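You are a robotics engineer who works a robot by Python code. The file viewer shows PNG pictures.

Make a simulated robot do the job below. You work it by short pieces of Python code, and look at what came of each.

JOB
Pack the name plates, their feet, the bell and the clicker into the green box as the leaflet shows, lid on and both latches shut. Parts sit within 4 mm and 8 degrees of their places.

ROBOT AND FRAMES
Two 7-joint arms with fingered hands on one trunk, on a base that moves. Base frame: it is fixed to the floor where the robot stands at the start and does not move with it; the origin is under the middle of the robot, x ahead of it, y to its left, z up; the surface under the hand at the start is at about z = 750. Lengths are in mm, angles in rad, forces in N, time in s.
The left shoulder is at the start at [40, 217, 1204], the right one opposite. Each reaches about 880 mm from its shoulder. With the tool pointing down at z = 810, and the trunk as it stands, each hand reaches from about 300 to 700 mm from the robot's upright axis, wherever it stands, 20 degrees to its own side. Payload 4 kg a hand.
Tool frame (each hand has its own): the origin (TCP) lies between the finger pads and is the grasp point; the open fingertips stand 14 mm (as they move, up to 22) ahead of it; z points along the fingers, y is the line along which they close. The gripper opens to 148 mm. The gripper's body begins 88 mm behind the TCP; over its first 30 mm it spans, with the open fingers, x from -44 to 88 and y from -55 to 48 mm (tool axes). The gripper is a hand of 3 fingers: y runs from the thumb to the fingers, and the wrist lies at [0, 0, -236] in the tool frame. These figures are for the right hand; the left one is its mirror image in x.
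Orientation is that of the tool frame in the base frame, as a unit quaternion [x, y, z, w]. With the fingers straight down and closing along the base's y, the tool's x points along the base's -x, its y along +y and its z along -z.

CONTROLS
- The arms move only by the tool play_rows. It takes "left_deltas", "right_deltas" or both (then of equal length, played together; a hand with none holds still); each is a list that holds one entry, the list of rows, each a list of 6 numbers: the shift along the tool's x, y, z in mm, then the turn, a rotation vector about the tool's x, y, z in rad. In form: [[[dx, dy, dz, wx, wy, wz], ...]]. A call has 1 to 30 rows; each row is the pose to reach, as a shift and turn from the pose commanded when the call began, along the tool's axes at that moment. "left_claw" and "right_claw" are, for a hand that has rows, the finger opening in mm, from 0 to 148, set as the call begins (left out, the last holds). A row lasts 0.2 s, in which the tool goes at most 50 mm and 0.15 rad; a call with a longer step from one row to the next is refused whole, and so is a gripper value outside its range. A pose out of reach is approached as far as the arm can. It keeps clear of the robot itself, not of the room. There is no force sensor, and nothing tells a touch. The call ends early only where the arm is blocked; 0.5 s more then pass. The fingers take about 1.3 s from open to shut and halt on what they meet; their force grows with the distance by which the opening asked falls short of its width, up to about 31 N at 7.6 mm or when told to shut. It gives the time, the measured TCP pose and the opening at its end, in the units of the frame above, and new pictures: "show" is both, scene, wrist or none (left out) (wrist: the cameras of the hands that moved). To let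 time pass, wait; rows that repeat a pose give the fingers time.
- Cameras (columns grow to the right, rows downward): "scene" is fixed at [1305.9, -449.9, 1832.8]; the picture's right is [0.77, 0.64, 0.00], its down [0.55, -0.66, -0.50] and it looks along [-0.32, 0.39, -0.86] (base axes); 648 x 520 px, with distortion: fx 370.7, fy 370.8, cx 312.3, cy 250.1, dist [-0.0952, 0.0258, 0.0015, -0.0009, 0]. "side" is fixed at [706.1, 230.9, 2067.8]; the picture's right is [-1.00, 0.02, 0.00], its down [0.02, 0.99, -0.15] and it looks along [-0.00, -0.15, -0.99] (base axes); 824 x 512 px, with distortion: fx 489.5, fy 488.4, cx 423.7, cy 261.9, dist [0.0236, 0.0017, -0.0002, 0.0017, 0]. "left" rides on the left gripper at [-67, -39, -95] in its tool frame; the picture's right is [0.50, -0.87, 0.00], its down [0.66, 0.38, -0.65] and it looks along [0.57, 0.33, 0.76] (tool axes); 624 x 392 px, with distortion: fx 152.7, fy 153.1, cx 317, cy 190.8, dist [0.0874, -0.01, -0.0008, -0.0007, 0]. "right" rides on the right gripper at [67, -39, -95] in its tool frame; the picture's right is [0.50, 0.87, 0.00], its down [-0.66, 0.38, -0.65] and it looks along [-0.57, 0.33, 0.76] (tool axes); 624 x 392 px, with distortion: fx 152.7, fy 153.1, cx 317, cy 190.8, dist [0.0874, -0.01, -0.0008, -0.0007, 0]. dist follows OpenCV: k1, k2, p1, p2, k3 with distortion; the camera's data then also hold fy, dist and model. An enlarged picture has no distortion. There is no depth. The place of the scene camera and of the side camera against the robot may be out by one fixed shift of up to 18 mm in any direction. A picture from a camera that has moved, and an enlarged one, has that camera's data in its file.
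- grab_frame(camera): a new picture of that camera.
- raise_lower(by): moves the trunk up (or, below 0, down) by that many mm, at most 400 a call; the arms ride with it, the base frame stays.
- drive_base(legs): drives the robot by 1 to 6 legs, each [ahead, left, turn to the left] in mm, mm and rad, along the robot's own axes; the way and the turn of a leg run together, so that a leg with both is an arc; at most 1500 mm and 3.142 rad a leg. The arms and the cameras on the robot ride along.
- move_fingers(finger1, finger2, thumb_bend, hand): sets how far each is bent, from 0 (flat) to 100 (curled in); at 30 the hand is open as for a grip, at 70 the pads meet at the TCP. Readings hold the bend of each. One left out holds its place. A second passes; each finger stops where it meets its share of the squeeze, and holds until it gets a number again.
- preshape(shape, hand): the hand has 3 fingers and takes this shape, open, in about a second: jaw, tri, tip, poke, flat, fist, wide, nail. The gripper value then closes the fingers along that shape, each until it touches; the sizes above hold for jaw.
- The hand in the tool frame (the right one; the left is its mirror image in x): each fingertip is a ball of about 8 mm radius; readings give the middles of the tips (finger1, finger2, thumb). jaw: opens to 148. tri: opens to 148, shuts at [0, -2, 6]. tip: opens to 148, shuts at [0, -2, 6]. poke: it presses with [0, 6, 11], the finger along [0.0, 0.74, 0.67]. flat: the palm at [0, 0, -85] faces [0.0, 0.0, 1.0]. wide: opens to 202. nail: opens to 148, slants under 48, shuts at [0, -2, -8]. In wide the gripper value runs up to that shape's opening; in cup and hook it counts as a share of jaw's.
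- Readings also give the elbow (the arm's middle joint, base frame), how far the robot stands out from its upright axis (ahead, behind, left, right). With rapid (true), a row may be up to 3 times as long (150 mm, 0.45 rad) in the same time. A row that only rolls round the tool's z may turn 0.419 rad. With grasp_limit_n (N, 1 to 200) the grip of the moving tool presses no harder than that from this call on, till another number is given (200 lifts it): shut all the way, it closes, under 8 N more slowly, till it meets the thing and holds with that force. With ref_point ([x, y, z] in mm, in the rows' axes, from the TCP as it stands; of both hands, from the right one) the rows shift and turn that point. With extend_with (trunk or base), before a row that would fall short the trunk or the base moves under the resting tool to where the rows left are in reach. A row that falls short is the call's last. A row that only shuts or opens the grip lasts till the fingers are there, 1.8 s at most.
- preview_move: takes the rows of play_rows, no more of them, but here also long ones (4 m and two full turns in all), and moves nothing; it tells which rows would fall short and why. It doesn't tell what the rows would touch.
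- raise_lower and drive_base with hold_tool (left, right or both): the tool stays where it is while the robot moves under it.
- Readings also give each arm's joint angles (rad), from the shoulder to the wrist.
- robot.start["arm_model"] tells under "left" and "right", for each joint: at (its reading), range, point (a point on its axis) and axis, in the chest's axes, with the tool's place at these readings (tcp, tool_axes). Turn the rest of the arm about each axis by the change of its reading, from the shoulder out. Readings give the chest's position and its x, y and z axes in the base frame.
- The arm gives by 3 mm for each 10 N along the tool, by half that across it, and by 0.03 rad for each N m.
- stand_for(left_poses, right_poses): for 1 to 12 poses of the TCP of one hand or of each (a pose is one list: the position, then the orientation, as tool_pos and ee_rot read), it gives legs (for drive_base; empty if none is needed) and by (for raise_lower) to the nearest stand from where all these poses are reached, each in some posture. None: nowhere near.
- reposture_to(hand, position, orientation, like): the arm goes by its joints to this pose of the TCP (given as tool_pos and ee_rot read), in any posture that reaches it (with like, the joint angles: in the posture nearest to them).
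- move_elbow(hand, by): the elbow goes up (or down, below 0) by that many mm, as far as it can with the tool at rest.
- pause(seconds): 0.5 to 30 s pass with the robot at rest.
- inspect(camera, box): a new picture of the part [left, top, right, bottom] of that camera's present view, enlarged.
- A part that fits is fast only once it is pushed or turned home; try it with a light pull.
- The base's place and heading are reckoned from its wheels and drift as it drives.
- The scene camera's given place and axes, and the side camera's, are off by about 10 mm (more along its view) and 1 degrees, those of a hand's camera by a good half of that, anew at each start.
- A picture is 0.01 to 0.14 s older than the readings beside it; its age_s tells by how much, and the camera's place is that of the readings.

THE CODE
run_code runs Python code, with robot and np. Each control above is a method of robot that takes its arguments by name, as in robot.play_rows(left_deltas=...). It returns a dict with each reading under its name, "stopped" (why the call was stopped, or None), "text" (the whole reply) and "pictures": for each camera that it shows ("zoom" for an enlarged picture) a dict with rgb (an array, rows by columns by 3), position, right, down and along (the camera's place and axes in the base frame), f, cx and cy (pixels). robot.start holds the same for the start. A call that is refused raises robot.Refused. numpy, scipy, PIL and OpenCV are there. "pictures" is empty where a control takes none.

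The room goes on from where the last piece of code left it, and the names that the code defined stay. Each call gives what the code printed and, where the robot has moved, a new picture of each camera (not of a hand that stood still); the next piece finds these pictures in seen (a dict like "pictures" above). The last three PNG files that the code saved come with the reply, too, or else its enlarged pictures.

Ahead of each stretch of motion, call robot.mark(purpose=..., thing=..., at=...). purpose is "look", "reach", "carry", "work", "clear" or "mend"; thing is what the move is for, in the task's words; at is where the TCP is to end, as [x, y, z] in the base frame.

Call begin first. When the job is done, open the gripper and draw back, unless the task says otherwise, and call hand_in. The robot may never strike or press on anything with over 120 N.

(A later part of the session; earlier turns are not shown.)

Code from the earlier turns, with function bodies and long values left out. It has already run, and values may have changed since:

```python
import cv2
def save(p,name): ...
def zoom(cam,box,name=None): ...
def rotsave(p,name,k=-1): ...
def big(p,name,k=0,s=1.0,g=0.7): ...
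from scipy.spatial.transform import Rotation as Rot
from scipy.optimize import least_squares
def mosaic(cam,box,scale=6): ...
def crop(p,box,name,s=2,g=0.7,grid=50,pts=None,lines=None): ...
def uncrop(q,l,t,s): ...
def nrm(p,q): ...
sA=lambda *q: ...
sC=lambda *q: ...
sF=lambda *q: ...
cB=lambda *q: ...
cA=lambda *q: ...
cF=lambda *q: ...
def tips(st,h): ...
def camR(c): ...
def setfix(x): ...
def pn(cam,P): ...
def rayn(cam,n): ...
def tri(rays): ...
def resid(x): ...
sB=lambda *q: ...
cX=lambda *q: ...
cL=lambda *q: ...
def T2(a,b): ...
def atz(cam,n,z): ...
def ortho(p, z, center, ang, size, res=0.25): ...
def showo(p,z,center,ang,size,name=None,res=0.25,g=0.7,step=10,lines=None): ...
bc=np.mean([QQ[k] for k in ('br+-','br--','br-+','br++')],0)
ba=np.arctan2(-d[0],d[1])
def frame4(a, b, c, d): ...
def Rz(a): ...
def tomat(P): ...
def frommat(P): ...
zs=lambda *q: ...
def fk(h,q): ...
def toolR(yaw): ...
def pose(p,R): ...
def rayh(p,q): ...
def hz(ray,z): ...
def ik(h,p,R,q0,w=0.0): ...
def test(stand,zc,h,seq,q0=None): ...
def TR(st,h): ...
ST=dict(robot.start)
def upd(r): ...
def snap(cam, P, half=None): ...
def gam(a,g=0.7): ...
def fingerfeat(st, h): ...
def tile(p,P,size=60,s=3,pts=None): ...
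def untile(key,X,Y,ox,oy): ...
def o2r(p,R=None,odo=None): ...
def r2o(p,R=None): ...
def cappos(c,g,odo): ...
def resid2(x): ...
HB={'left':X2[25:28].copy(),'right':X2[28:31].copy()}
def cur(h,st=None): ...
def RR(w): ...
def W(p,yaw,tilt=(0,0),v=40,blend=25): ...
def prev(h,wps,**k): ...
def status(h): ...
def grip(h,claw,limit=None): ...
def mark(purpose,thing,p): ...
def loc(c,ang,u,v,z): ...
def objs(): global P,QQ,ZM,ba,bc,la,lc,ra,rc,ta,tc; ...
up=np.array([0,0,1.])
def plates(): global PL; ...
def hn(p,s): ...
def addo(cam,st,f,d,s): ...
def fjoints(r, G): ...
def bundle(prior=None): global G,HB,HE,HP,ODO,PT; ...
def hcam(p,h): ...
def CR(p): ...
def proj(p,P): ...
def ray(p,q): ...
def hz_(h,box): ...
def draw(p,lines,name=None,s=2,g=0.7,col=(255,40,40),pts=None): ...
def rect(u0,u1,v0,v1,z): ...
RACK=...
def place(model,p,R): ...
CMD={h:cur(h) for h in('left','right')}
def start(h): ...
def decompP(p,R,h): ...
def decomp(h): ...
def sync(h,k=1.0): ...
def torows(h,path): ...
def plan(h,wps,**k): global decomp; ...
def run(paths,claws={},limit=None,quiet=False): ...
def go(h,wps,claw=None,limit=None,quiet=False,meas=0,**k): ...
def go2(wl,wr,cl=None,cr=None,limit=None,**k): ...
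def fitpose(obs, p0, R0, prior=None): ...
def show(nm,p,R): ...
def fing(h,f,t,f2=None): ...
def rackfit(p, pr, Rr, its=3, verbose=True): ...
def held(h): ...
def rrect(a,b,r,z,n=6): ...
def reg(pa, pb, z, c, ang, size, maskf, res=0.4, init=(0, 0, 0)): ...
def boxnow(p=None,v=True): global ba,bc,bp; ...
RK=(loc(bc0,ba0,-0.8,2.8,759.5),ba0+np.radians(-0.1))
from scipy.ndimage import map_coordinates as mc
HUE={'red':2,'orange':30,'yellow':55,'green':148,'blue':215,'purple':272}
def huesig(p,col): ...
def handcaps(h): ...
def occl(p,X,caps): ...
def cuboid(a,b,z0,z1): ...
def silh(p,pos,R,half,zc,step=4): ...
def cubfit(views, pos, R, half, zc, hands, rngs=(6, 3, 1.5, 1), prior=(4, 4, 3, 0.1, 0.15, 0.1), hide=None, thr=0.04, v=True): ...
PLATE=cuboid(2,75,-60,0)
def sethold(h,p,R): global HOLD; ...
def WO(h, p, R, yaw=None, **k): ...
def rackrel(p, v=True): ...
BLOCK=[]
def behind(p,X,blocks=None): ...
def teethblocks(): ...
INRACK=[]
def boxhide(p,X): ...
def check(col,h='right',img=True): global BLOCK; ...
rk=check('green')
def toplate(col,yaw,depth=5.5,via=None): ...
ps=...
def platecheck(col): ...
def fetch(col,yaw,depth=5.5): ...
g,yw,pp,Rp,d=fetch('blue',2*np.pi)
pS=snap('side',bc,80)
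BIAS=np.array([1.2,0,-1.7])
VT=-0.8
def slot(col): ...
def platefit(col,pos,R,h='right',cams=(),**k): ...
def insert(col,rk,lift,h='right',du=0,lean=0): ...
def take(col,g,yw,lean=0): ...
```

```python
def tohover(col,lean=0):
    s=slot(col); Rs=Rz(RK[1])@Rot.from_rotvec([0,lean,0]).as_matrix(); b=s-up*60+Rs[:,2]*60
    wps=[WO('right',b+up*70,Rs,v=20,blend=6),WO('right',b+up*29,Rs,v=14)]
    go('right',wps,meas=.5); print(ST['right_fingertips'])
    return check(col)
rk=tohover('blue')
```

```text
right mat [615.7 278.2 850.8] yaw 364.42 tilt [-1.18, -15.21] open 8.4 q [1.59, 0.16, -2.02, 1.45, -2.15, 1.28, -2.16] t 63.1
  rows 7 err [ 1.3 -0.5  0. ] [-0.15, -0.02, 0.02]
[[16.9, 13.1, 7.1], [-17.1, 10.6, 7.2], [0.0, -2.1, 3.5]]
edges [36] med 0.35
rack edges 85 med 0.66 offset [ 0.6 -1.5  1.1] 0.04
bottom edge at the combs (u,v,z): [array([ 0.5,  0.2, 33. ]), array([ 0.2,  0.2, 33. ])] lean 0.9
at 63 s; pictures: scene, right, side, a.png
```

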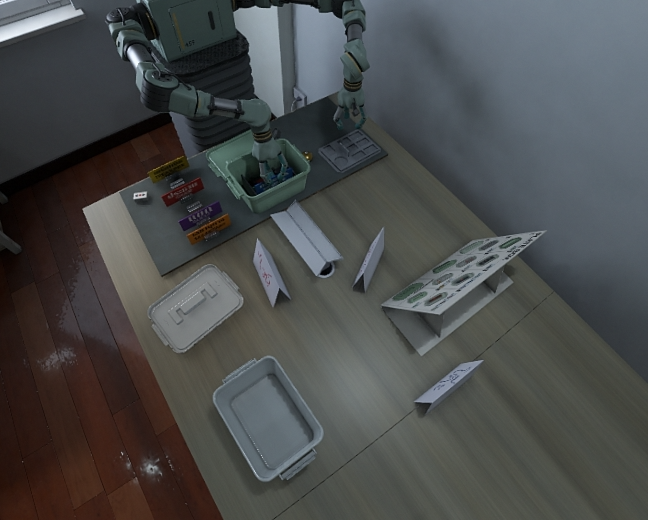

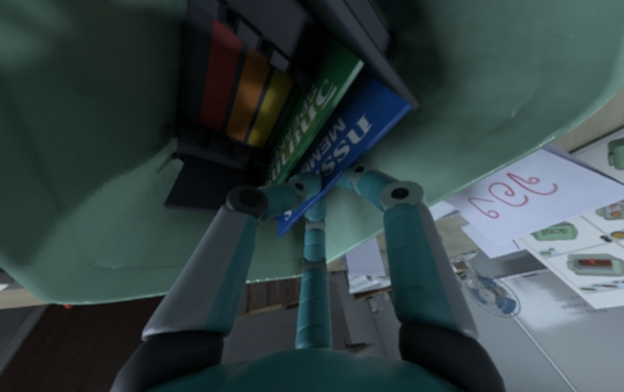

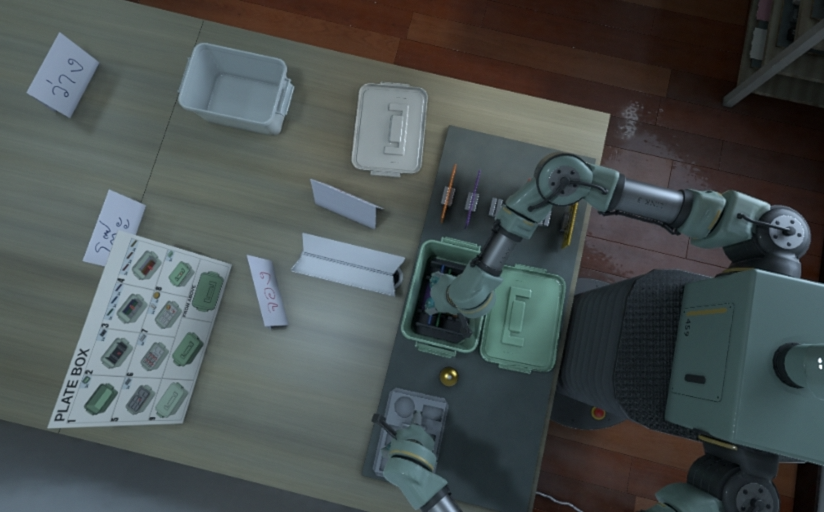

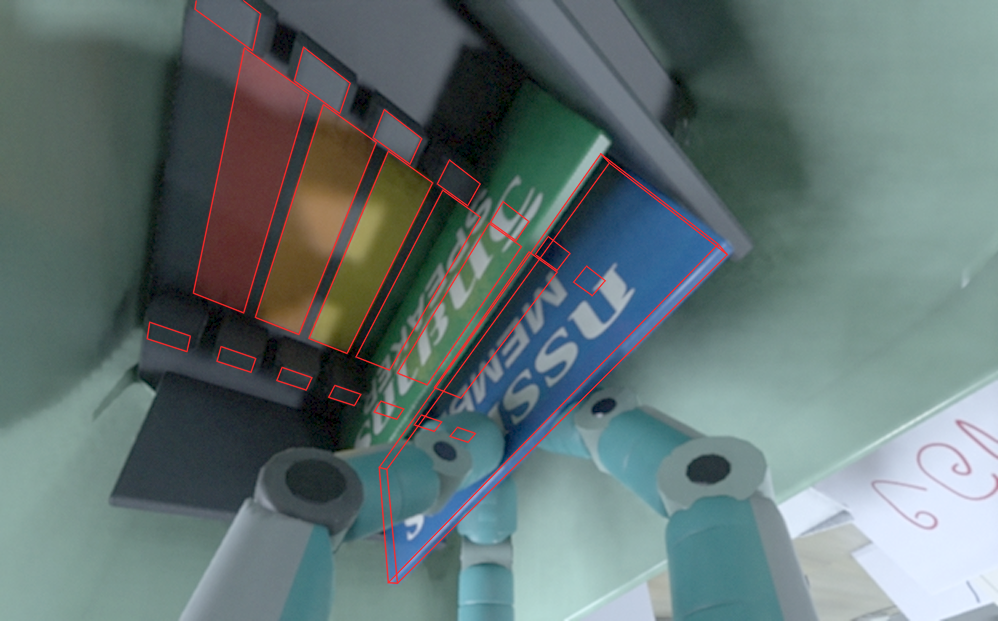

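```python
insert('blue',rk,11)
mark('clear','blue name plate',cur('right')[0]+up*90)
fing('right',55,71); INRACK.append('blue')
p=hz_('right',[120,0,520,251]); draw(p,place(PLATE,slot('blue'),Rz(RK[1])),'c.png',1.3,.55)
g,yw,pp,Rp,d=fetch('purple',2*np.pi,depth=7)
pS=snap('side',bc,80); showo(pS,824.5,RK[0],RK[1],(150,200),'b.png',res=.25,g=.55);
```

```text
right mat [613.6 276.9 832.9] yaw 364.57 tilt [-1.16, -16.21] open 8.4 q [1.56, 0.15, -2.04, 1.45, -2.2, 1.25, -2.12] t 64.2
  rows 3 err [-0.9 -0.4  0.3] [-0.05, -0.03, -0.1]
open 21.2 bend [56.0, 55.0, 73.0] tips [[27.9, 19.6, 6.6], [-29.3, 17.8, 6.9], [0.4, -3.0, 3.5]]
right mat [581.6   5.8 858.6] yaw 360.2 tilt [0.02, -0.16] open 24.2 q [1.66, 0.73, -2.08, 1.52, -1.85, 1.32, -2.76] t 69.4
  rows 13 err [-1.1  0.7 -1.1] [0.16, -0.02, -0.16]
edges [50] med 0.1
purple seen off by [ 1.2  0.2 -0.1]
at 69 s; pictures: scene, right, side, c.png, a.png, b.png
```

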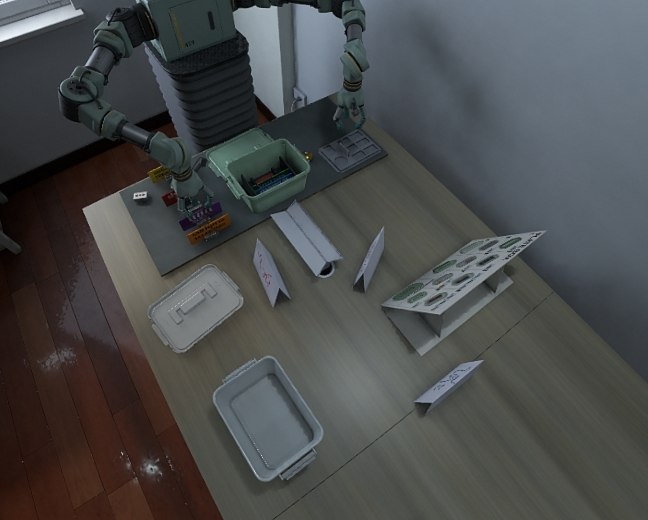

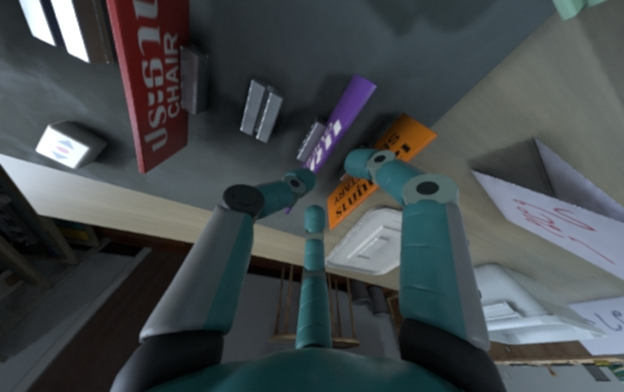

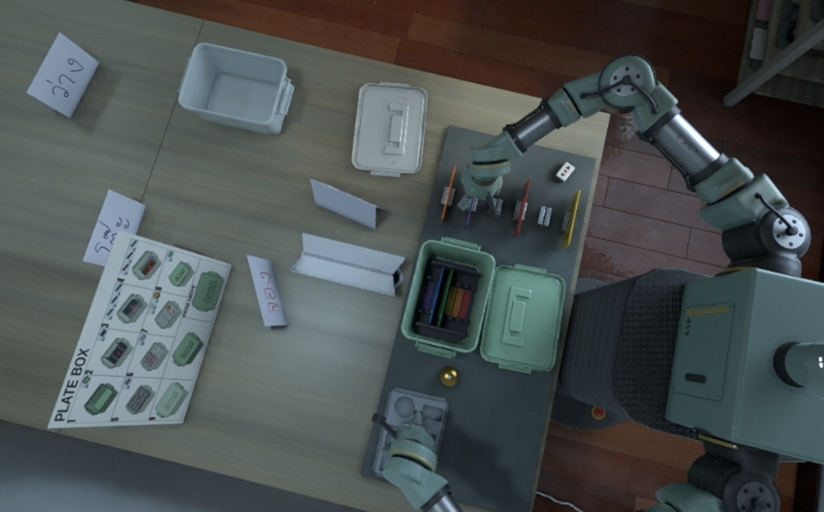

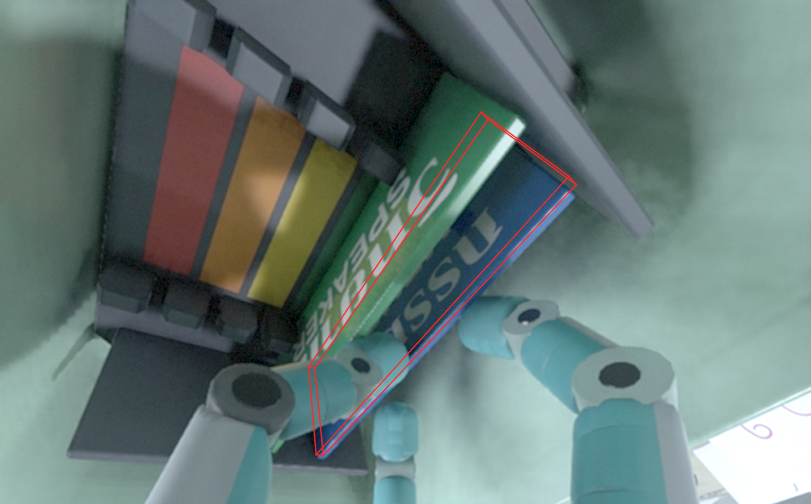

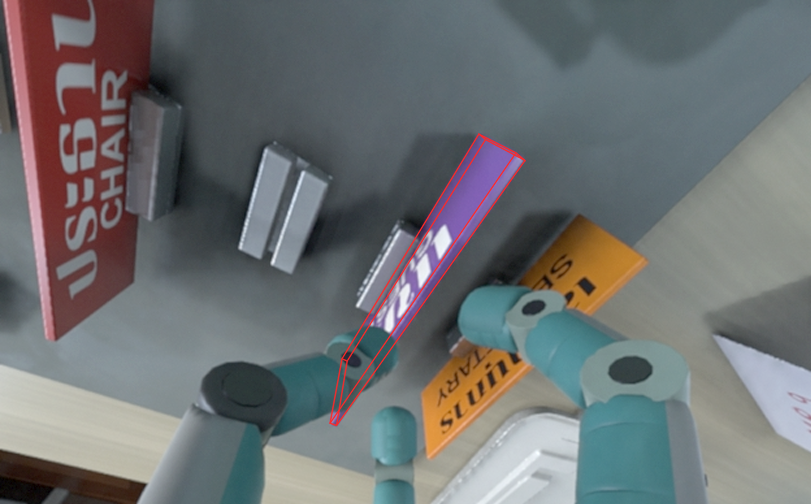

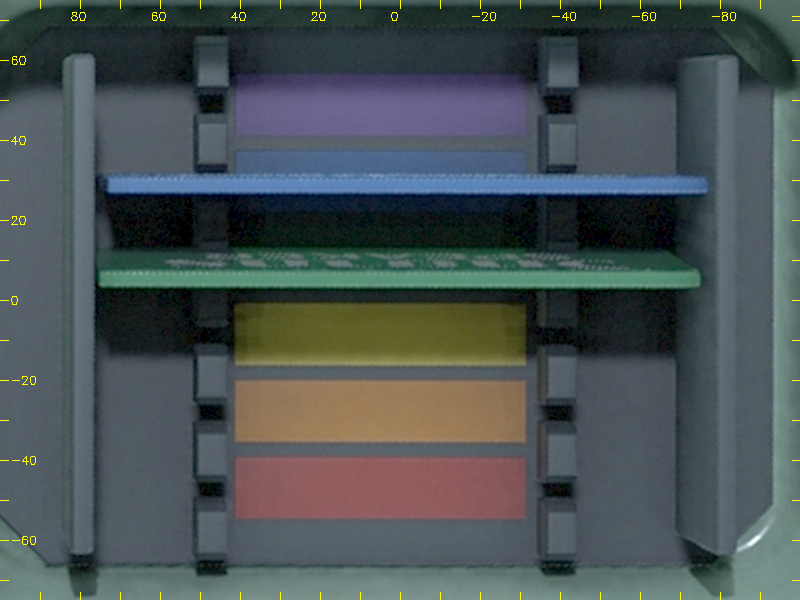

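```python
def racknow(p=None):
    global RK,BLOCK
    p=snap('side',bc,70) if p is None else p
    im=cv2.GaussianBlur(cv2.cvtColor(p['rgb'],cv2.COLOR_RGB2GRAY).astype(np.float32),(0,0),.7)
    x,cc=reg(RKREF[0],p,829,RKREF[1],RKREF[2],(150,190),lambda U,V:(np.abs(U)<66)&(np.abs(V)>78)&(np.abs(V)<85),res=.25)
    RK=(loc(RKREF[1],RKREF[2],x[0],x[1],759.5),RKREF[2]+x[2]); print('rack in box',((RK[0]-bc)@Rz(ba))[:2],np.degrees(RK[1]-ba).round(2),'corr',round(cc,2))
def rackside(p,cols):
    E=[]; x=np.zeros(3)
    for rng in (3,1.5):
        E=[]; R=Rz(RK[1]+x[2]); pos=RK[0]+[x[0],x[1],0]
        for col,u in zip(HUE,(-50,-30,-10,10,30,50)):
            if col not in cols: continue
            sg=huesig(p,col)
            for (a,b),(na,nb) in [((u+s*8,v_),(s,0)) for s in(1,-1) for v_ in np.linspace(-33,33,10)]+[((u+du,s*38),(0,s)) for s in(1,-1) for du in(-5,-2,2,5)]:
                m=np.array([a,b,5.6]); X=pos+R@m; s_=np.arange(-rng,rng+.01,.1); Pq=proj(p,X+s_[:,None]*(R@[na,nb,0])); val=mc(sg,[Pq[:,1],Pq[:,0]],order=1); d=val[:-8]-val[8:]; k=d.argmax()
                if d[k]>.03: E.append((m,X+s_[k+4]*(R@[na,nb,0]),R@[na,nb,0]))
        Mm,Qq,Nn=[np.array(e) for e in zip(*E)]
        x=least_squares(lambda x:((RK[0]+[x[0],x[1],0]+Mm@Rz(RK[1]+x[2]).T-Qq)*Nn).sum(1),x,x_scale=[1,1,.01],loss='cauchy',f_scale=.3).x
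    return RK[0]+[x[0],x[1],0],RK[1]+x[2]
boxnow(); RK=rackside(pS,('red','orange','purple')); RKREF=(pS,RK[0].copy(),RK[1]); racknow()
def take(col,g,yw,lean=0,th=72.5):
    c,a,_=PL[col]
    go('right',[W(g,yw,v=12)],claw=48,limit=10,meas=.5)
    fing('right',64.5,th)
    s=slot(col); mark('carry',col+' name plate',s+up*8)
    sg=np.sign(cur('right')[1][:,1]@Rz(a)[:,0])
    sethold('right',c+Rz(a)@[sg*.8,0,0],Rz(a)@Rot.from_rotvec([0,sg*np.radians(4),0]).as_matrix())
    Rs=Rz(RK[1])@Rot.from_rotvec([0,lean,0]).as_matrix(); w=decompP(*CMD['right'],'right')
    go('right',[W(w[:3]+up*24,w[3],v=9,blend=8),W(np.r_[w[:2],964],w[3],v=38,blend=35),WO('right',np.r_[s[:2],966]+Rs[:,2]*60-up*60,Rs,v=42,blend=30),WO('right',s+up*76+Rs[:,2]*60-up*60,Rs,v=28)])
    print(ST['right_fingertips'])
    pp,Rp,ps=platefit(col,*held('right'),prior=(3,2,2,.05,.1,.05),rngs=(7,3,1.5,1),hide=lambda p,X:np.zeros(len(X),bool)); show('plate',pp,Rp); show('exp',*held('right')); sethold('right',pp,Rp)
    draw(ps[0],place(PLATE,pp+cur('right')[1]@BIAS,Rp)+place(RACK[:8],RK[0],Rz(RK[1])),'a.png',1.4,.55)
# the thumb is still nearly shut, so it opens before the way down
grip('right',48) if False else None
take('purple',g,yw)
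```

```text
box shift [0.  0.2] -0.02 corr 0.54 -> [591.5 276.9 868.3]
rack in box [-2.1  2.1] -0.27 corr 0.97
right mat [583.5   6.  824.1] yaw 360.2 tilt [0.02, -0.16] open 47.1 q [1.58, 0.71, -2.08, 1.47, -1.86, 1.26, -2.75] t 70.7
  rows 4 err [0.8 0.9 0.4] [0.16, -0.02, -0.16]
open 12.4 bend [64.0, 64.0, 69.0] tips [[17.1, 9.3, 6.3], [-17.1, 10.7, 6.3], [-0.2, -12.0, 7.0]]
right mat [639.7 281.  900.6] yaw 359.86 tilt [0.0, -3.76] open 7.6 q [1.64, 0.09, -1.97, 1.13, -1.81, 1.44, -2.54] t 75.7
  rows 15 err [2.3 2.5 0.8] [0.14, 0.11, 0.38]
[[17.1, 9.3, 6.3], [-17.1, 10.7, 6.3], [1.0, -5.5, 4.5]]
edges [65] med 0.38
plate mat [644.4 278.3 898.5] yaw,pitch(about y),roll(about x) [-0.42, 2.1, 0.29]
exp mat [641.8 280.3 901.3] yaw,pitch(about y),roll(about x) [-0.3, 0.4, 0.0]
at 76 s; pictures: scene, right, side, a.png
```

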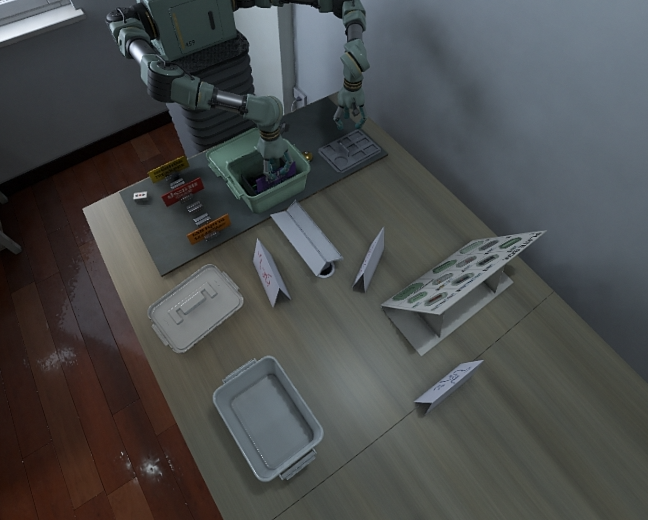

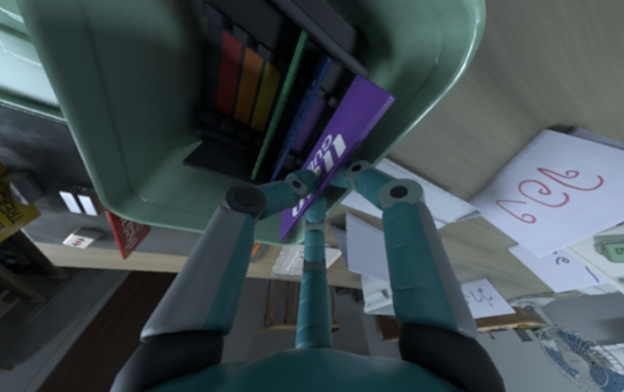

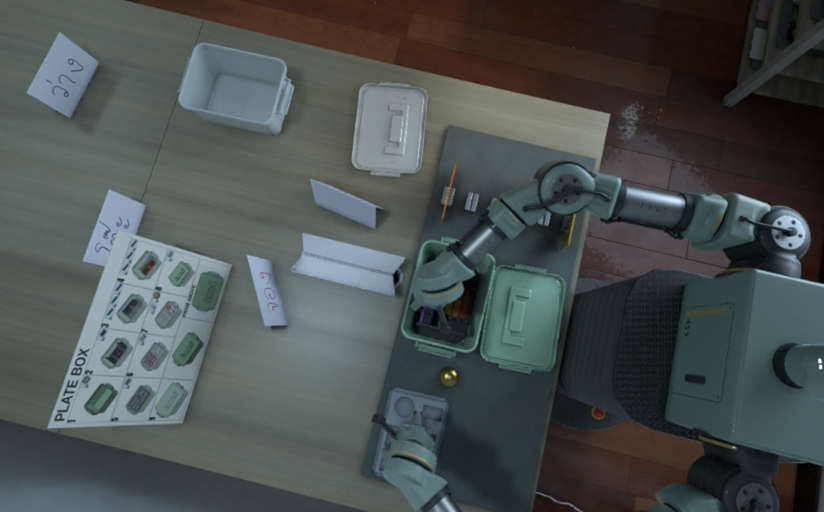

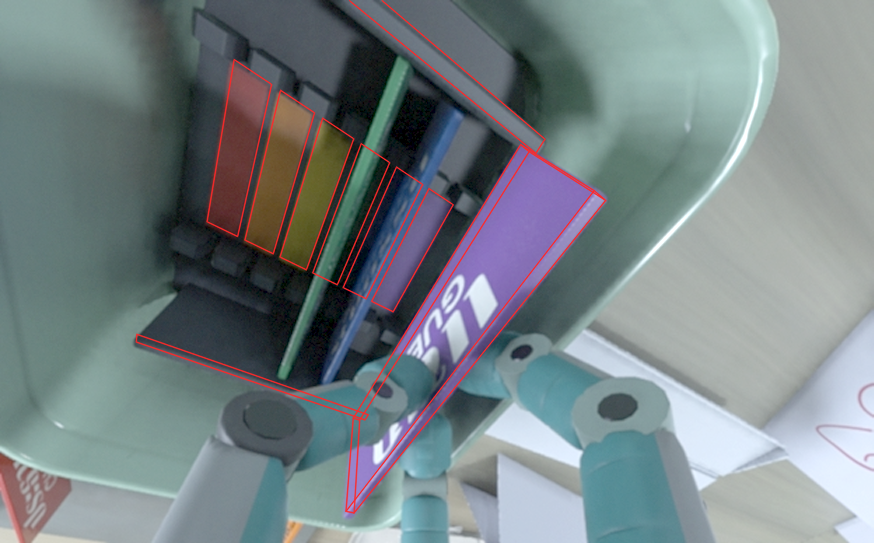

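```python
def cubfit(views,pos,R,half,zc,hands,rngs=(6,3,1.5,1),prior=(4,4,3,.1,.15,.1),hide=None,thr=.04,v=True,sig=.5):
    caps=sum([handcaps(h) for h in hands],[]); pos0,R0=pos.copy(),R.copy(); prior=np.array(prior); x=np.zeros(7)
    for rng in rngs:
        E=[]
        for p,sg in views:
            Mm,T,O=silh(p,pos,R,half,zc); X=pos+Mm@R.T; ok=~occl(p,X,caps)
            if hide is not None: ok&=~hide(p,X)
            q=proj(p,X); t=proj(p,X+T@R.T)-q; n=np.stack([t[:,1],-t[:,0]],1); n/=np.linalg.norm(n,axis=1)[:,None]
            n*=np.sign(((proj(p,X+O@R.T*.5)-q)*n).sum(1))[:,None]
            dep=(X-CR(p)[0])@CR(p)[1][:,2]; sc=p['f']/dep; H,W_=sg.shape; e=[]
            for i in np.where(ok&(dep>20))[0]:
                r=max(3,rng*sc[i])
                if not(r+2<q[i,0]<W_-r-3 and r+2<q[i,1]<H-r-3): continue
                s_=np.arange(-r,r+.01,.25); Pq=q[i]+s_[:,None]*n[i]; val=mc(sg,[Pq[:,1],Pq[:,0]],order=1); d=val[:-8]-val[8:]; k=d.argmax()
                if d[k]>thr and 0<k<len(d)-1: e.append((Mm[i],q[i]+s_[k+4]*n[i],n[i],sc[i]))
            if e: E.append((p,*[np.array(x_) for x_ in zip(*e)]))
        def f(x):
            Rx=R0@Rot.from_rotvec(x[3:6]).as_matrix(); px=pos0+R0@x[:3]
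            r=np.concatenate([(((proj(p,px+Mm@Rx.T)-Qq)*Nn).sum(1)+x[6])/sc/sig for p,Mm,Qq,Nn,sc in E])
            return np.r_[np.sign(r)*np.sqrt(np.log1p(r*r)),x[:6]/prior,x[6]/.7]
        x=least_squares(f,x,x_scale=[1,1,1,.01,.01,.01,1]).x
        pos=pos0+R0@x[:3]; R=R0@Rot.from_rotvec(x[3:6]).as_matrix()
    if v: print('edges',[len(e[1]) for e in E],'med',np.median(np.abs(f(x)[:-7])).round(2),'dil',x[6].round(2))
    return pos,R
BIAS=np.zeros(3)
def check(col,h='right',img=True):
    global BLOCK
    others=[(slot(k)-up*30,Rz(RK[1]),np.array([5,77,32.])) for k in INRACK]
    pp,Rp,ps=platefit(col,*held(h),h=h,prior=(1,.4,.4,.02,.03,.015),rngs=(3,1.5,1),hide=lambda p,X:behind(p,X,others))
    BLOCK=teethblocks()+others+[(pp-Rp[:,2]*30,Rp,np.array([3.5,77,32.]))]
    rk=rackrel(ps[0]); sethold(h,pp,Rp)
    u=((slot(col)-RK[0])@Rz(RK[1]))[0]
    ends=[(pp+Rp@[0,s*45,-60]-rk[0])@Rz(rk[1])-[u,s*45,0] for s in(1,-1)]
    print('bottom edge at the combs (u,v,z):',ends,'lean',np.degrees(np.arcsin((Rz(-rk[1])@Rp)[0,2])).round(1))
    if img: draw(ps[0],place(PLATE,pp,Rp)+place(RACK[:6]+[rect(uu-5.5,uu+5.5,s*42,s*49,25) for uu in range(-60,61,20) for s in(1,-1)],rk[0],Rz(rk[1])),'a.png',1.4,.55)
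    return rk
pe=held('right')[0]+frommat([-.8,2,2.8])
pp,Rp,ps=platefit('purple',pe,held('right')[1],prior=(3,.5,.5,.05,.1,.05),rngs=(3,1.5,1)); show('plate',pp,Rp); sethold('right',pp,Rp)
rk=tohover('purple')
```

```text
edges [65] med 0.19 dil -0.38
plate mat [643.9 279.6 901.2] yaw,pitch(about y),roll(about x) [-0.42, 2.27, 0.2]
right mat [636.8 277.5 852.5] yaw 359.68 tilt [-0.08, -6.31] open 7.6 q [1.57, 0.1, -1.99, 1.17, -1.88, 1.33, -2.43] t 78.1
  rows 5 err [ 1.5 -1.7 -0.2] [-0.17, 0.06, -0.3]
[[17.1, 9.3, 6.3], [-17.1, 10.7, 6.3], [1.0, -5.5, 4.5]]
edges [39] med 0.16 dil -0.24
rack edges 85 med 0.62 offset [ 1.2 -1.8  1.2] 0.03
bottom edge at the combs (u,v,z): [array([ 0.9, -0.5, 32.6]), array([ 0.5, -0.5, 32.5])] lean -0.4
at 78 s; pictures: scene, right, side, a.png
```

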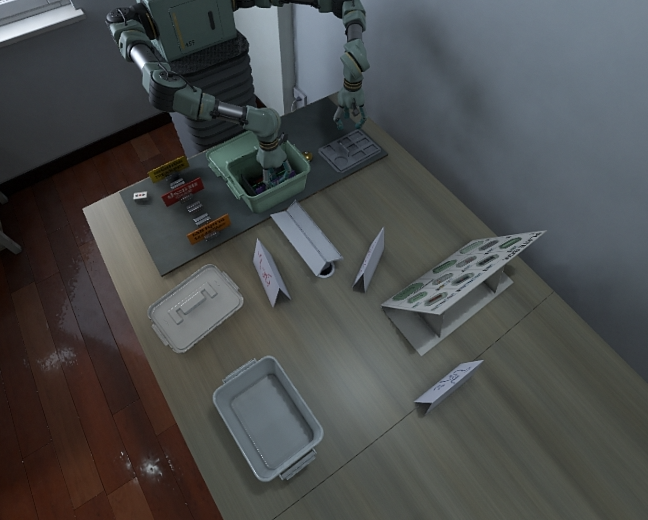

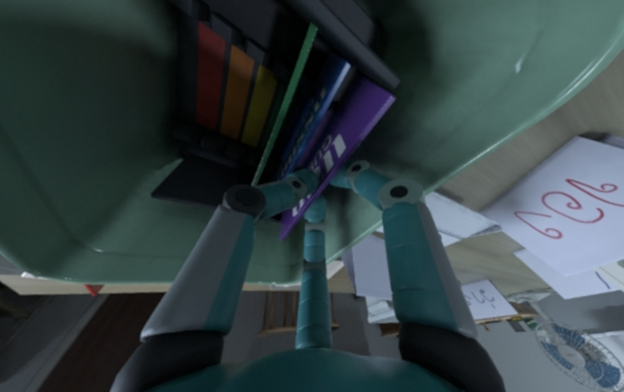

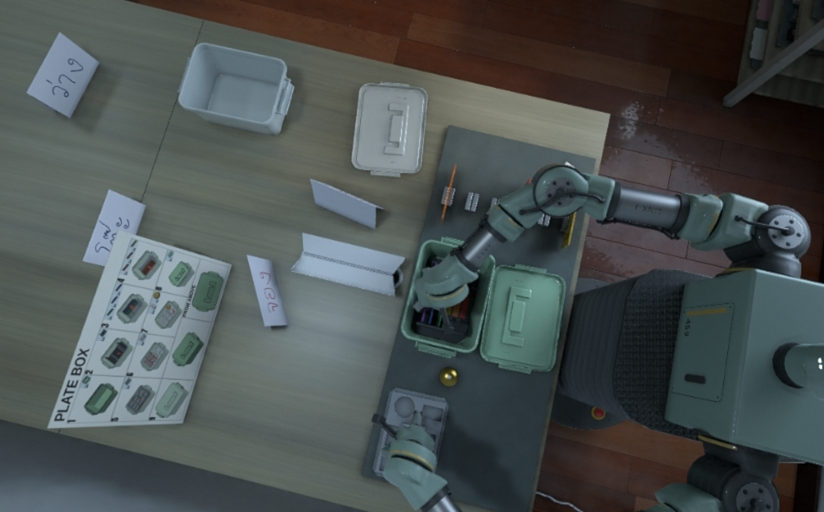

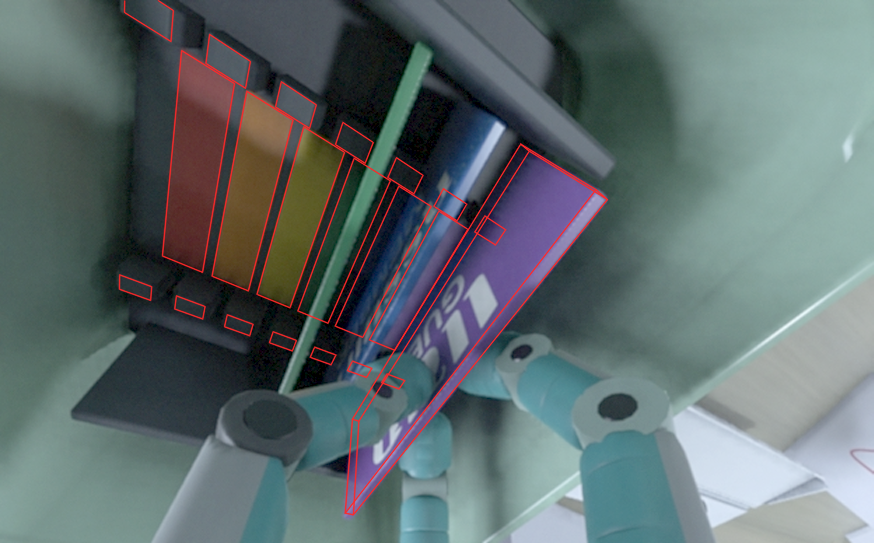

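```python
insert('purple',rk,12.5,du=.2)
mark('clear','purple name plate',cur('right')[0]+up*90)
fing('right',57,70.5); INRACK.append('purple')
def fetch(col,yaw,depth=7):
    c,a,_=PL[col]; sg=1 if abs(yaw-np.pi)<1 else -1
    g=loc(c,a,sg*2.0,0,c[2]-depth+6); w=decompP(*CMD['right'],'right')
    mark('reach',col+' name plate',g)
    w1=np.r_[w[:2]+(bc[:2]-w[:2])*.3,925]
    wps=[W(np.r_[w[:2],w[2]+30],w[3],w[4:],v=20,blend=10),W(w1,w[3],v=38,blend=30),W(np.r_[g[:2],920],a+yaw,v=42,blend=45),W(g+up*36,a+yaw,v=28)]
    go('right',wps)
    pp,Rp,p,d=platecheck(col); draw(p,place(PLATE,pp,Rp),'a.png',1.0)
    pS=snap('side',bc,80); racknow(pS); showo(pS,824.5,bc,ba,(150,200),'b.png',res=.25,g=.55)
    return g,a+yaw,pp,Rp,d
g,yw,pp,Rp,d=fetch('red',np.pi)
```

```text
right mat [635.6 277.8 835.6] yaw 359.68 tilt [-0.72, -5.82] open 7.6 q [1.54, 0.09, -2.0, 1.13, -1.89, 1.32, -2.44] t 79.3
  rows 3 err [-1.   0.5 -0.7] [-0.26, -0.54, 0.28]
open 21.7 bend [57.0, 57.0, 70.0] tips [[27.6, 17.1, 5.8], [-27.7, 17.3, 5.0], [-0.4, -7.2, 5.8]]
right mat [453.2  -3.1 858.1] yaw 180.27 tilt [0.0, 0.0] open 23.3 q [1.46, 1.04, -1.78, 2.06, -2.24, 1.58, 0.58] t 87.7
  rows 28 err [-0.9 -0.3 -1.6] [0.07, 0.0, 0.0]
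edges [49] med 0.19 dil -0.23
red seen off by [ 2.  -0.2  0.2]
rack in box [-2.4  1.9] -0.32 corr 0.97
at 88 s; pictures: scene, right, side, a.png, b.png
```

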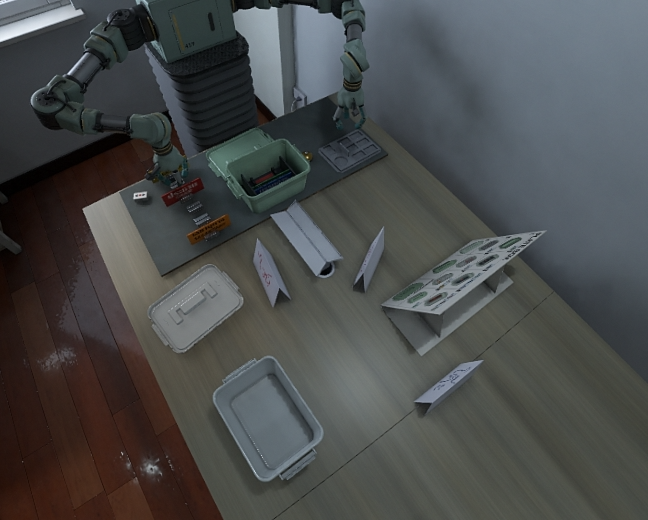

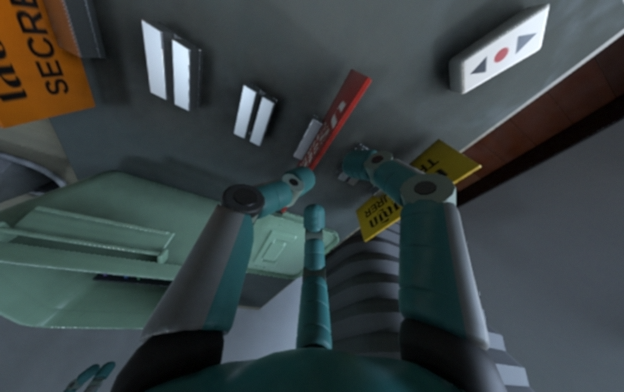

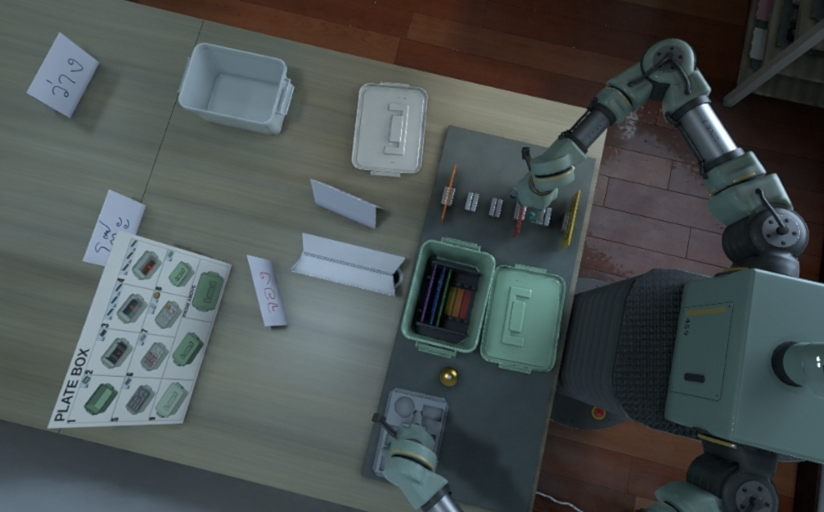

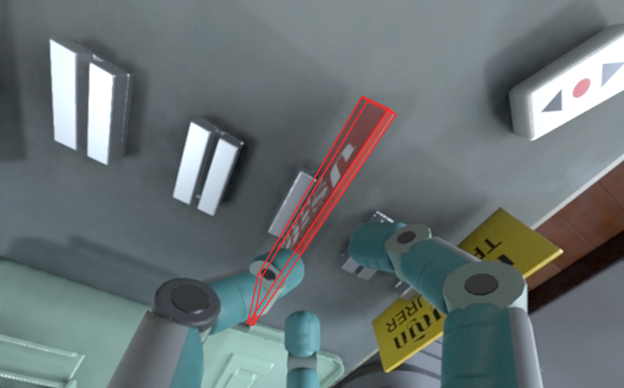

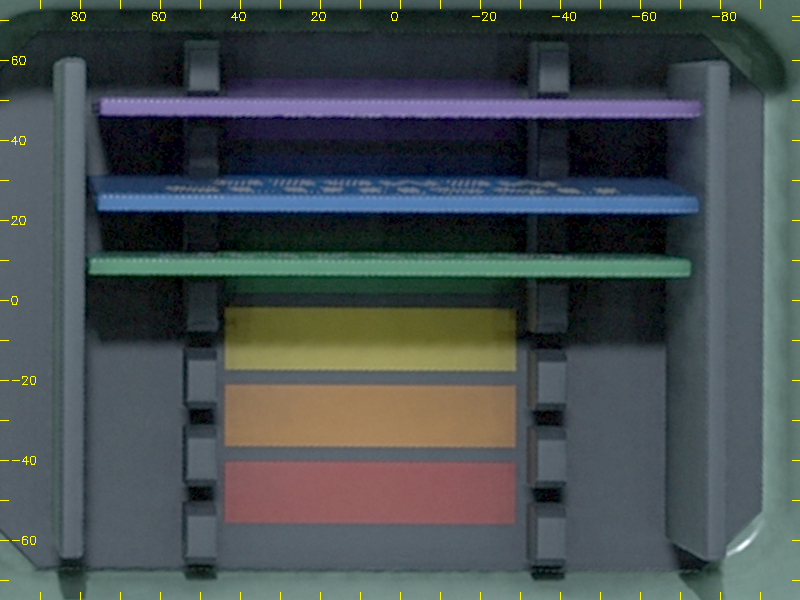

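```python
dH=frommat([-1.1,.7,-.6]); HB['right']=HB['right']+dH; CMD['right']=(CMD['right'][0]+dH,CMD['right'][1])
def take(col,g,yw,lean=0,th=72.5):
    c,a,_=PL[col]
    go('right',[W(g,yw,v=12)],claw=48,limit=10,meas=.5)
    fing('right',64.5,th)
    s=slot(col); mark('carry',col+' name plate',s+up*8)
    sg=np.sign(cur('right')[1][:,1]@Rz(a)[:,0]); pc=cur('right')[0]
    c=loc(c,a,((pc-c)@Rz(a))[0]+sg*3.3,0,c[2])
    sethold('right',c,Rz(a)@Rot.from_rotvec([0,sg*np.radians(5),0]).as_matrix())
    Rs=Rz(RK[1])@Rot.from_rotvec([0,lean,0]).as_matrix(); w=decompP(*CMD['right'],'right')
    side=frommat([max(0,400-tomat(w[:3])[0])*.6,0,0])
    go('right',[W(w[:3]+up*24,w[3],v=9,blend=8),W(np.r_[w[:2],964]+side,w[3],v=38,blend=35),WO('right',np.r_[s[:2],966]+Rs[:,2]*60-up*60,Rs,v=42,blend=30),WO('right',s+up*76+Rs[:,2]*60-up*60,Rs,v=28)])
    print(ST['right_fingertips'])
    pp,Rp,ps=platefit(col,*held('right'),prior=(3,.6,.6,.05,.1,.05),rngs=(7,3,1.5,1)); show('plate',pp,Rp); show('exp',*held('right'))
    dev=np.degrees(np.linalg.norm(Rot.from_matrix(Rp@held('right')[1].T).as_rotvec())); sethold('right',pp,Rp)
    draw(ps[0],place(PLATE,pp,Rp)+place(RACK[:8],RK[0],Rz(RK[1])),'b.png',1.2,.55)
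    return dev
dev=take('red',g,yw)
if dev<6: rk=tohover('red')
```

```text
right mat [453.5  -3.9 824.8] yaw 180.27 tilt [-0.09, 0.07] open 47.9 q [1.38, 1.02, -1.79, 2.01, -2.28, 1.51, 0.6] t 88.9
  rows 4 err [-0.6 -1.1  1.1] [0.07, -0.07, 0.09]
open 11.8 bend [64.0, 64.0, 68.0] tips [[17.3, 9.8, 6.0], [-16.4, 8.9, 5.7], [0.5, -10.5, 5.2]]
right mat [541.9 277.2 901. ] yaw 179.35 tilt [0.01, 5.07] open 7.8 q [1.49, 0.23, -1.66, 1.47, -2.11, 1.78, 0.7] t 94.9
  rows 16 err [-0.6  0.1  0.6] [-0.23, -0.01, 0.07]
[[16.2, 10.4, 7.1], [-17.2, 10.4, 5.9], [0.5, -5.2, 6.3]]
edges [65] med 0.19 dil -0.67
plate mat [538.6 278.6 901.3] yaw,pitch(about y),roll(about x) [-1.73, 0.39, 2.55]
exp mat [538.6 278.6 901.1] yaw,pitch(about y),roll(about x) [-0.72, 0.07, -0.05]
right mat [541.8 276.7 854.1] yaw 180.5 tilt [-3.02, 4.74] open 7.8 q [1.43, 0.19, -1.72, 1.4, -2.16, 1.74, 0.69] t 96.4
  rows 5 err [-0.7 -0.3  0.8] [0.02, -0.35, 0.13]
[[16.2, 10.4, 7.1], [-17.2, 10.4, 5.9], [0.5, -5.2, 6.3]]
edges [53] med 0.3 dil -0.16
rack edges 60 med 0.58 offset [-1.4  0.6  0.3] 0.04
bottom edge at the combs (u,v,z): [array([ 0.8, -2.3, 34.3]), array([ 0.5, -2.3, 34.8])] lean 0.2
at 96 s; pictures: scene, right, side, b.png, a.png
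```

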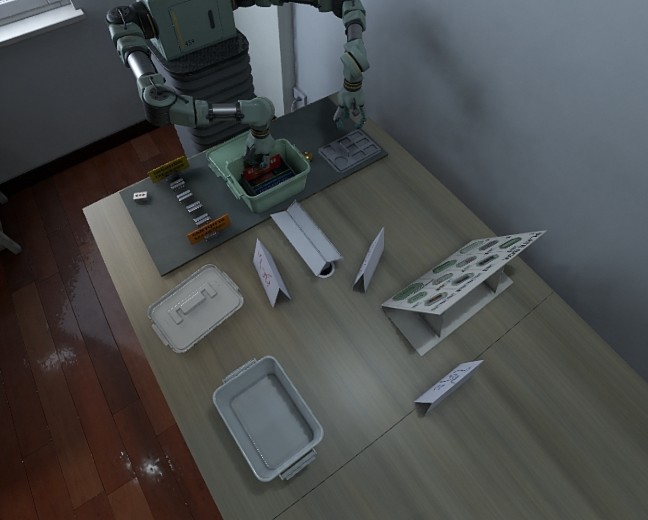

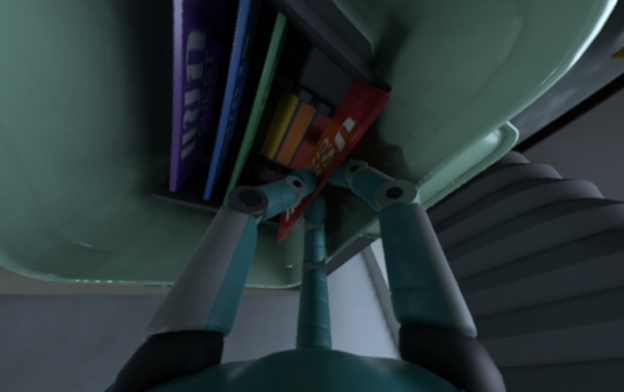

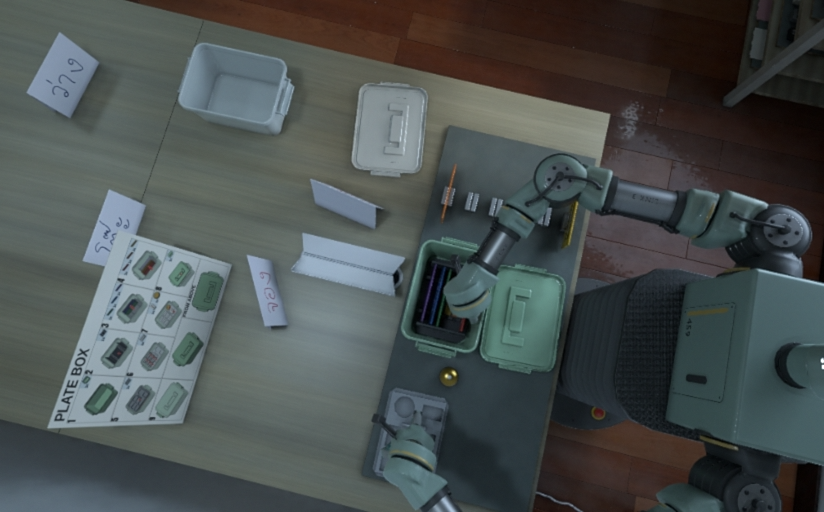

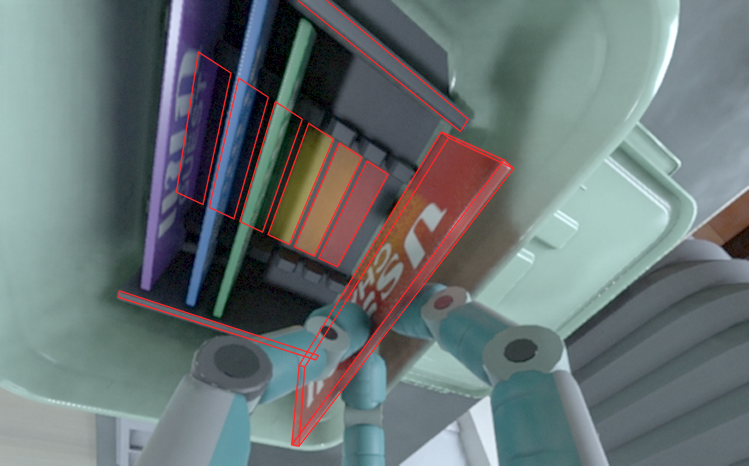

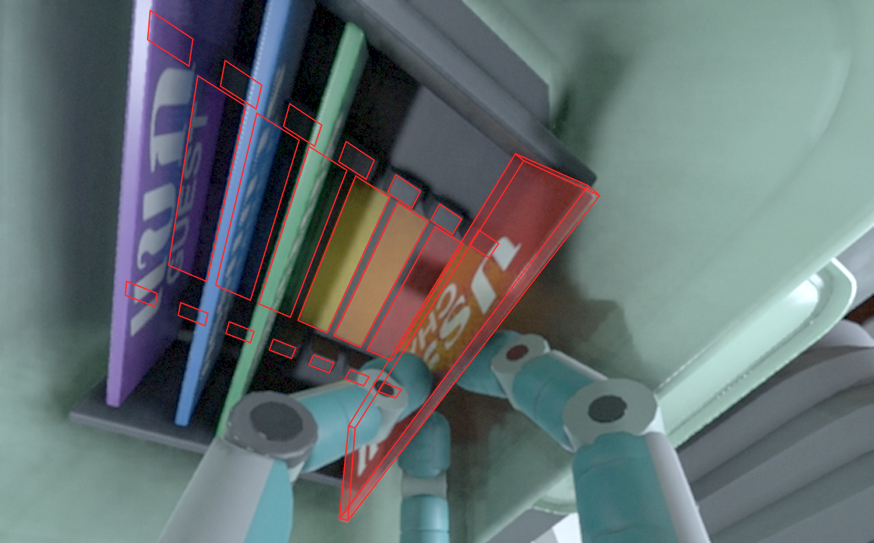

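```python
insert('red',rk,6,du=.2)
mark('clear','red name plate',cur('right')[0]+up*90)
fing('right',62,64); INRACK.append('red')
g,yw,pp,Rp,d=fetch('orange',np.pi)
import shutil; shutil.copy('b.png','c.png')
assert np.linalg.norm(d)<3.5
dev=take('orange',g,yw)
if dev<6: rk=tohover('orange')
```

```text
right mat [541.5 278.3 830.9] yaw 180.66 tilt [-2.5, 4.48] open 7.8 q [1.38, 0.18, -1.73, 1.38, -2.18, 1.69, 0.7] t 97.6
  rows 4 err [0.4 0.4 0.6] [-0.03, 0.22, -0.07]
open 21.4 bend [62.0, 62.0, 64.0] tips [[18.9, 12.5, 5.4], [-19.0, 12.4, 5.6], [-0.1, -19.3, 7.0]]
right mat [656.1   3.2 859.6] yaw 180.11 tilt [0.32, 0.04] open 21.5 q [1.46, 0.59, -1.74, 1.07, -2.0, 1.57, 0.02] t 102.1
  rows 13 err [ 3.2 -1.8 -0.1] [0.31, 0.32, -0.04]
edges [73] med 0.24 dil 0.05
orange seen off by [-0.4  0.   0.4]
rack in box [-2.3  2. ] -0.34 corr 0.97
right mat [651.9   6.2 823.2] yaw 179.63 tilt [0.02, -0.16] open 46.4 q [1.39, 0.57, -1.73, 1.05, -2.02, 1.5, 0.07] t 104.1
  rows 4 err [-1.   1.2 -0.5] [-0.17, -0.02, -0.16]
open 11.7 bend [64.0, 64.0, 69.0] tips [[16.9, 10.1, 5.5], [-16.5, 10.2, 6.1], [-0.3, -10.1, 6.4]]
right mat [560.3 280.8 899.1] yaw 179.19 tilt [0.2, 4.93] open 7.5 q [1.52, 0.2, -1.7, 1.37, -2.06, 1.75, 0.65] t 109.4
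  rows 16 err [-2.1  1.3  0.2] [-0.12, 0.15, 0.05]
[[15.8, 10.6, 7.2], [-17.4, 8.6, 6.2], [-0.3, -5.8, 4.8]]
edges [68] med 0.4 dil -0.1
plate mat [556.7 280.  901.1] yaw,pitch(about y),roll(about x) [-2.34, -4.3, 0.91]
exp mat [557.1 279.6 900.7] yaw,pitch(about y),roll(about x) [-0.64, 0.09, 0.12]
right mat [564.7 279.9 849.9] yaw 180.97 tilt [-0.97, 9.2] open 7.5 q [1.44, 0.14, -1.74, 1.2, -2.02, 1.73, 0.51] t 111.8
  rows 5 err [ 2.1  0.7 -1.3] [0.02, -0.15, -0.0]
[[15.8, 10.6, 7.2], [-17.4, 8.6, 6.2], [-0.3, -5.8, 4.8]]
edges [53] med 0.28 dil 0.35
rack edges 42 med 1.0 offset [ 0.  -0.5  1.4] -0.13
bottom edge at the combs (u,v,z): [array([ 1.5,  1. , 32. ]), array([ 1.2,  1. , 30.8])] lean 0.8
at 112 s; pictures: scene, right, side, c.png, b.png, a.png
```

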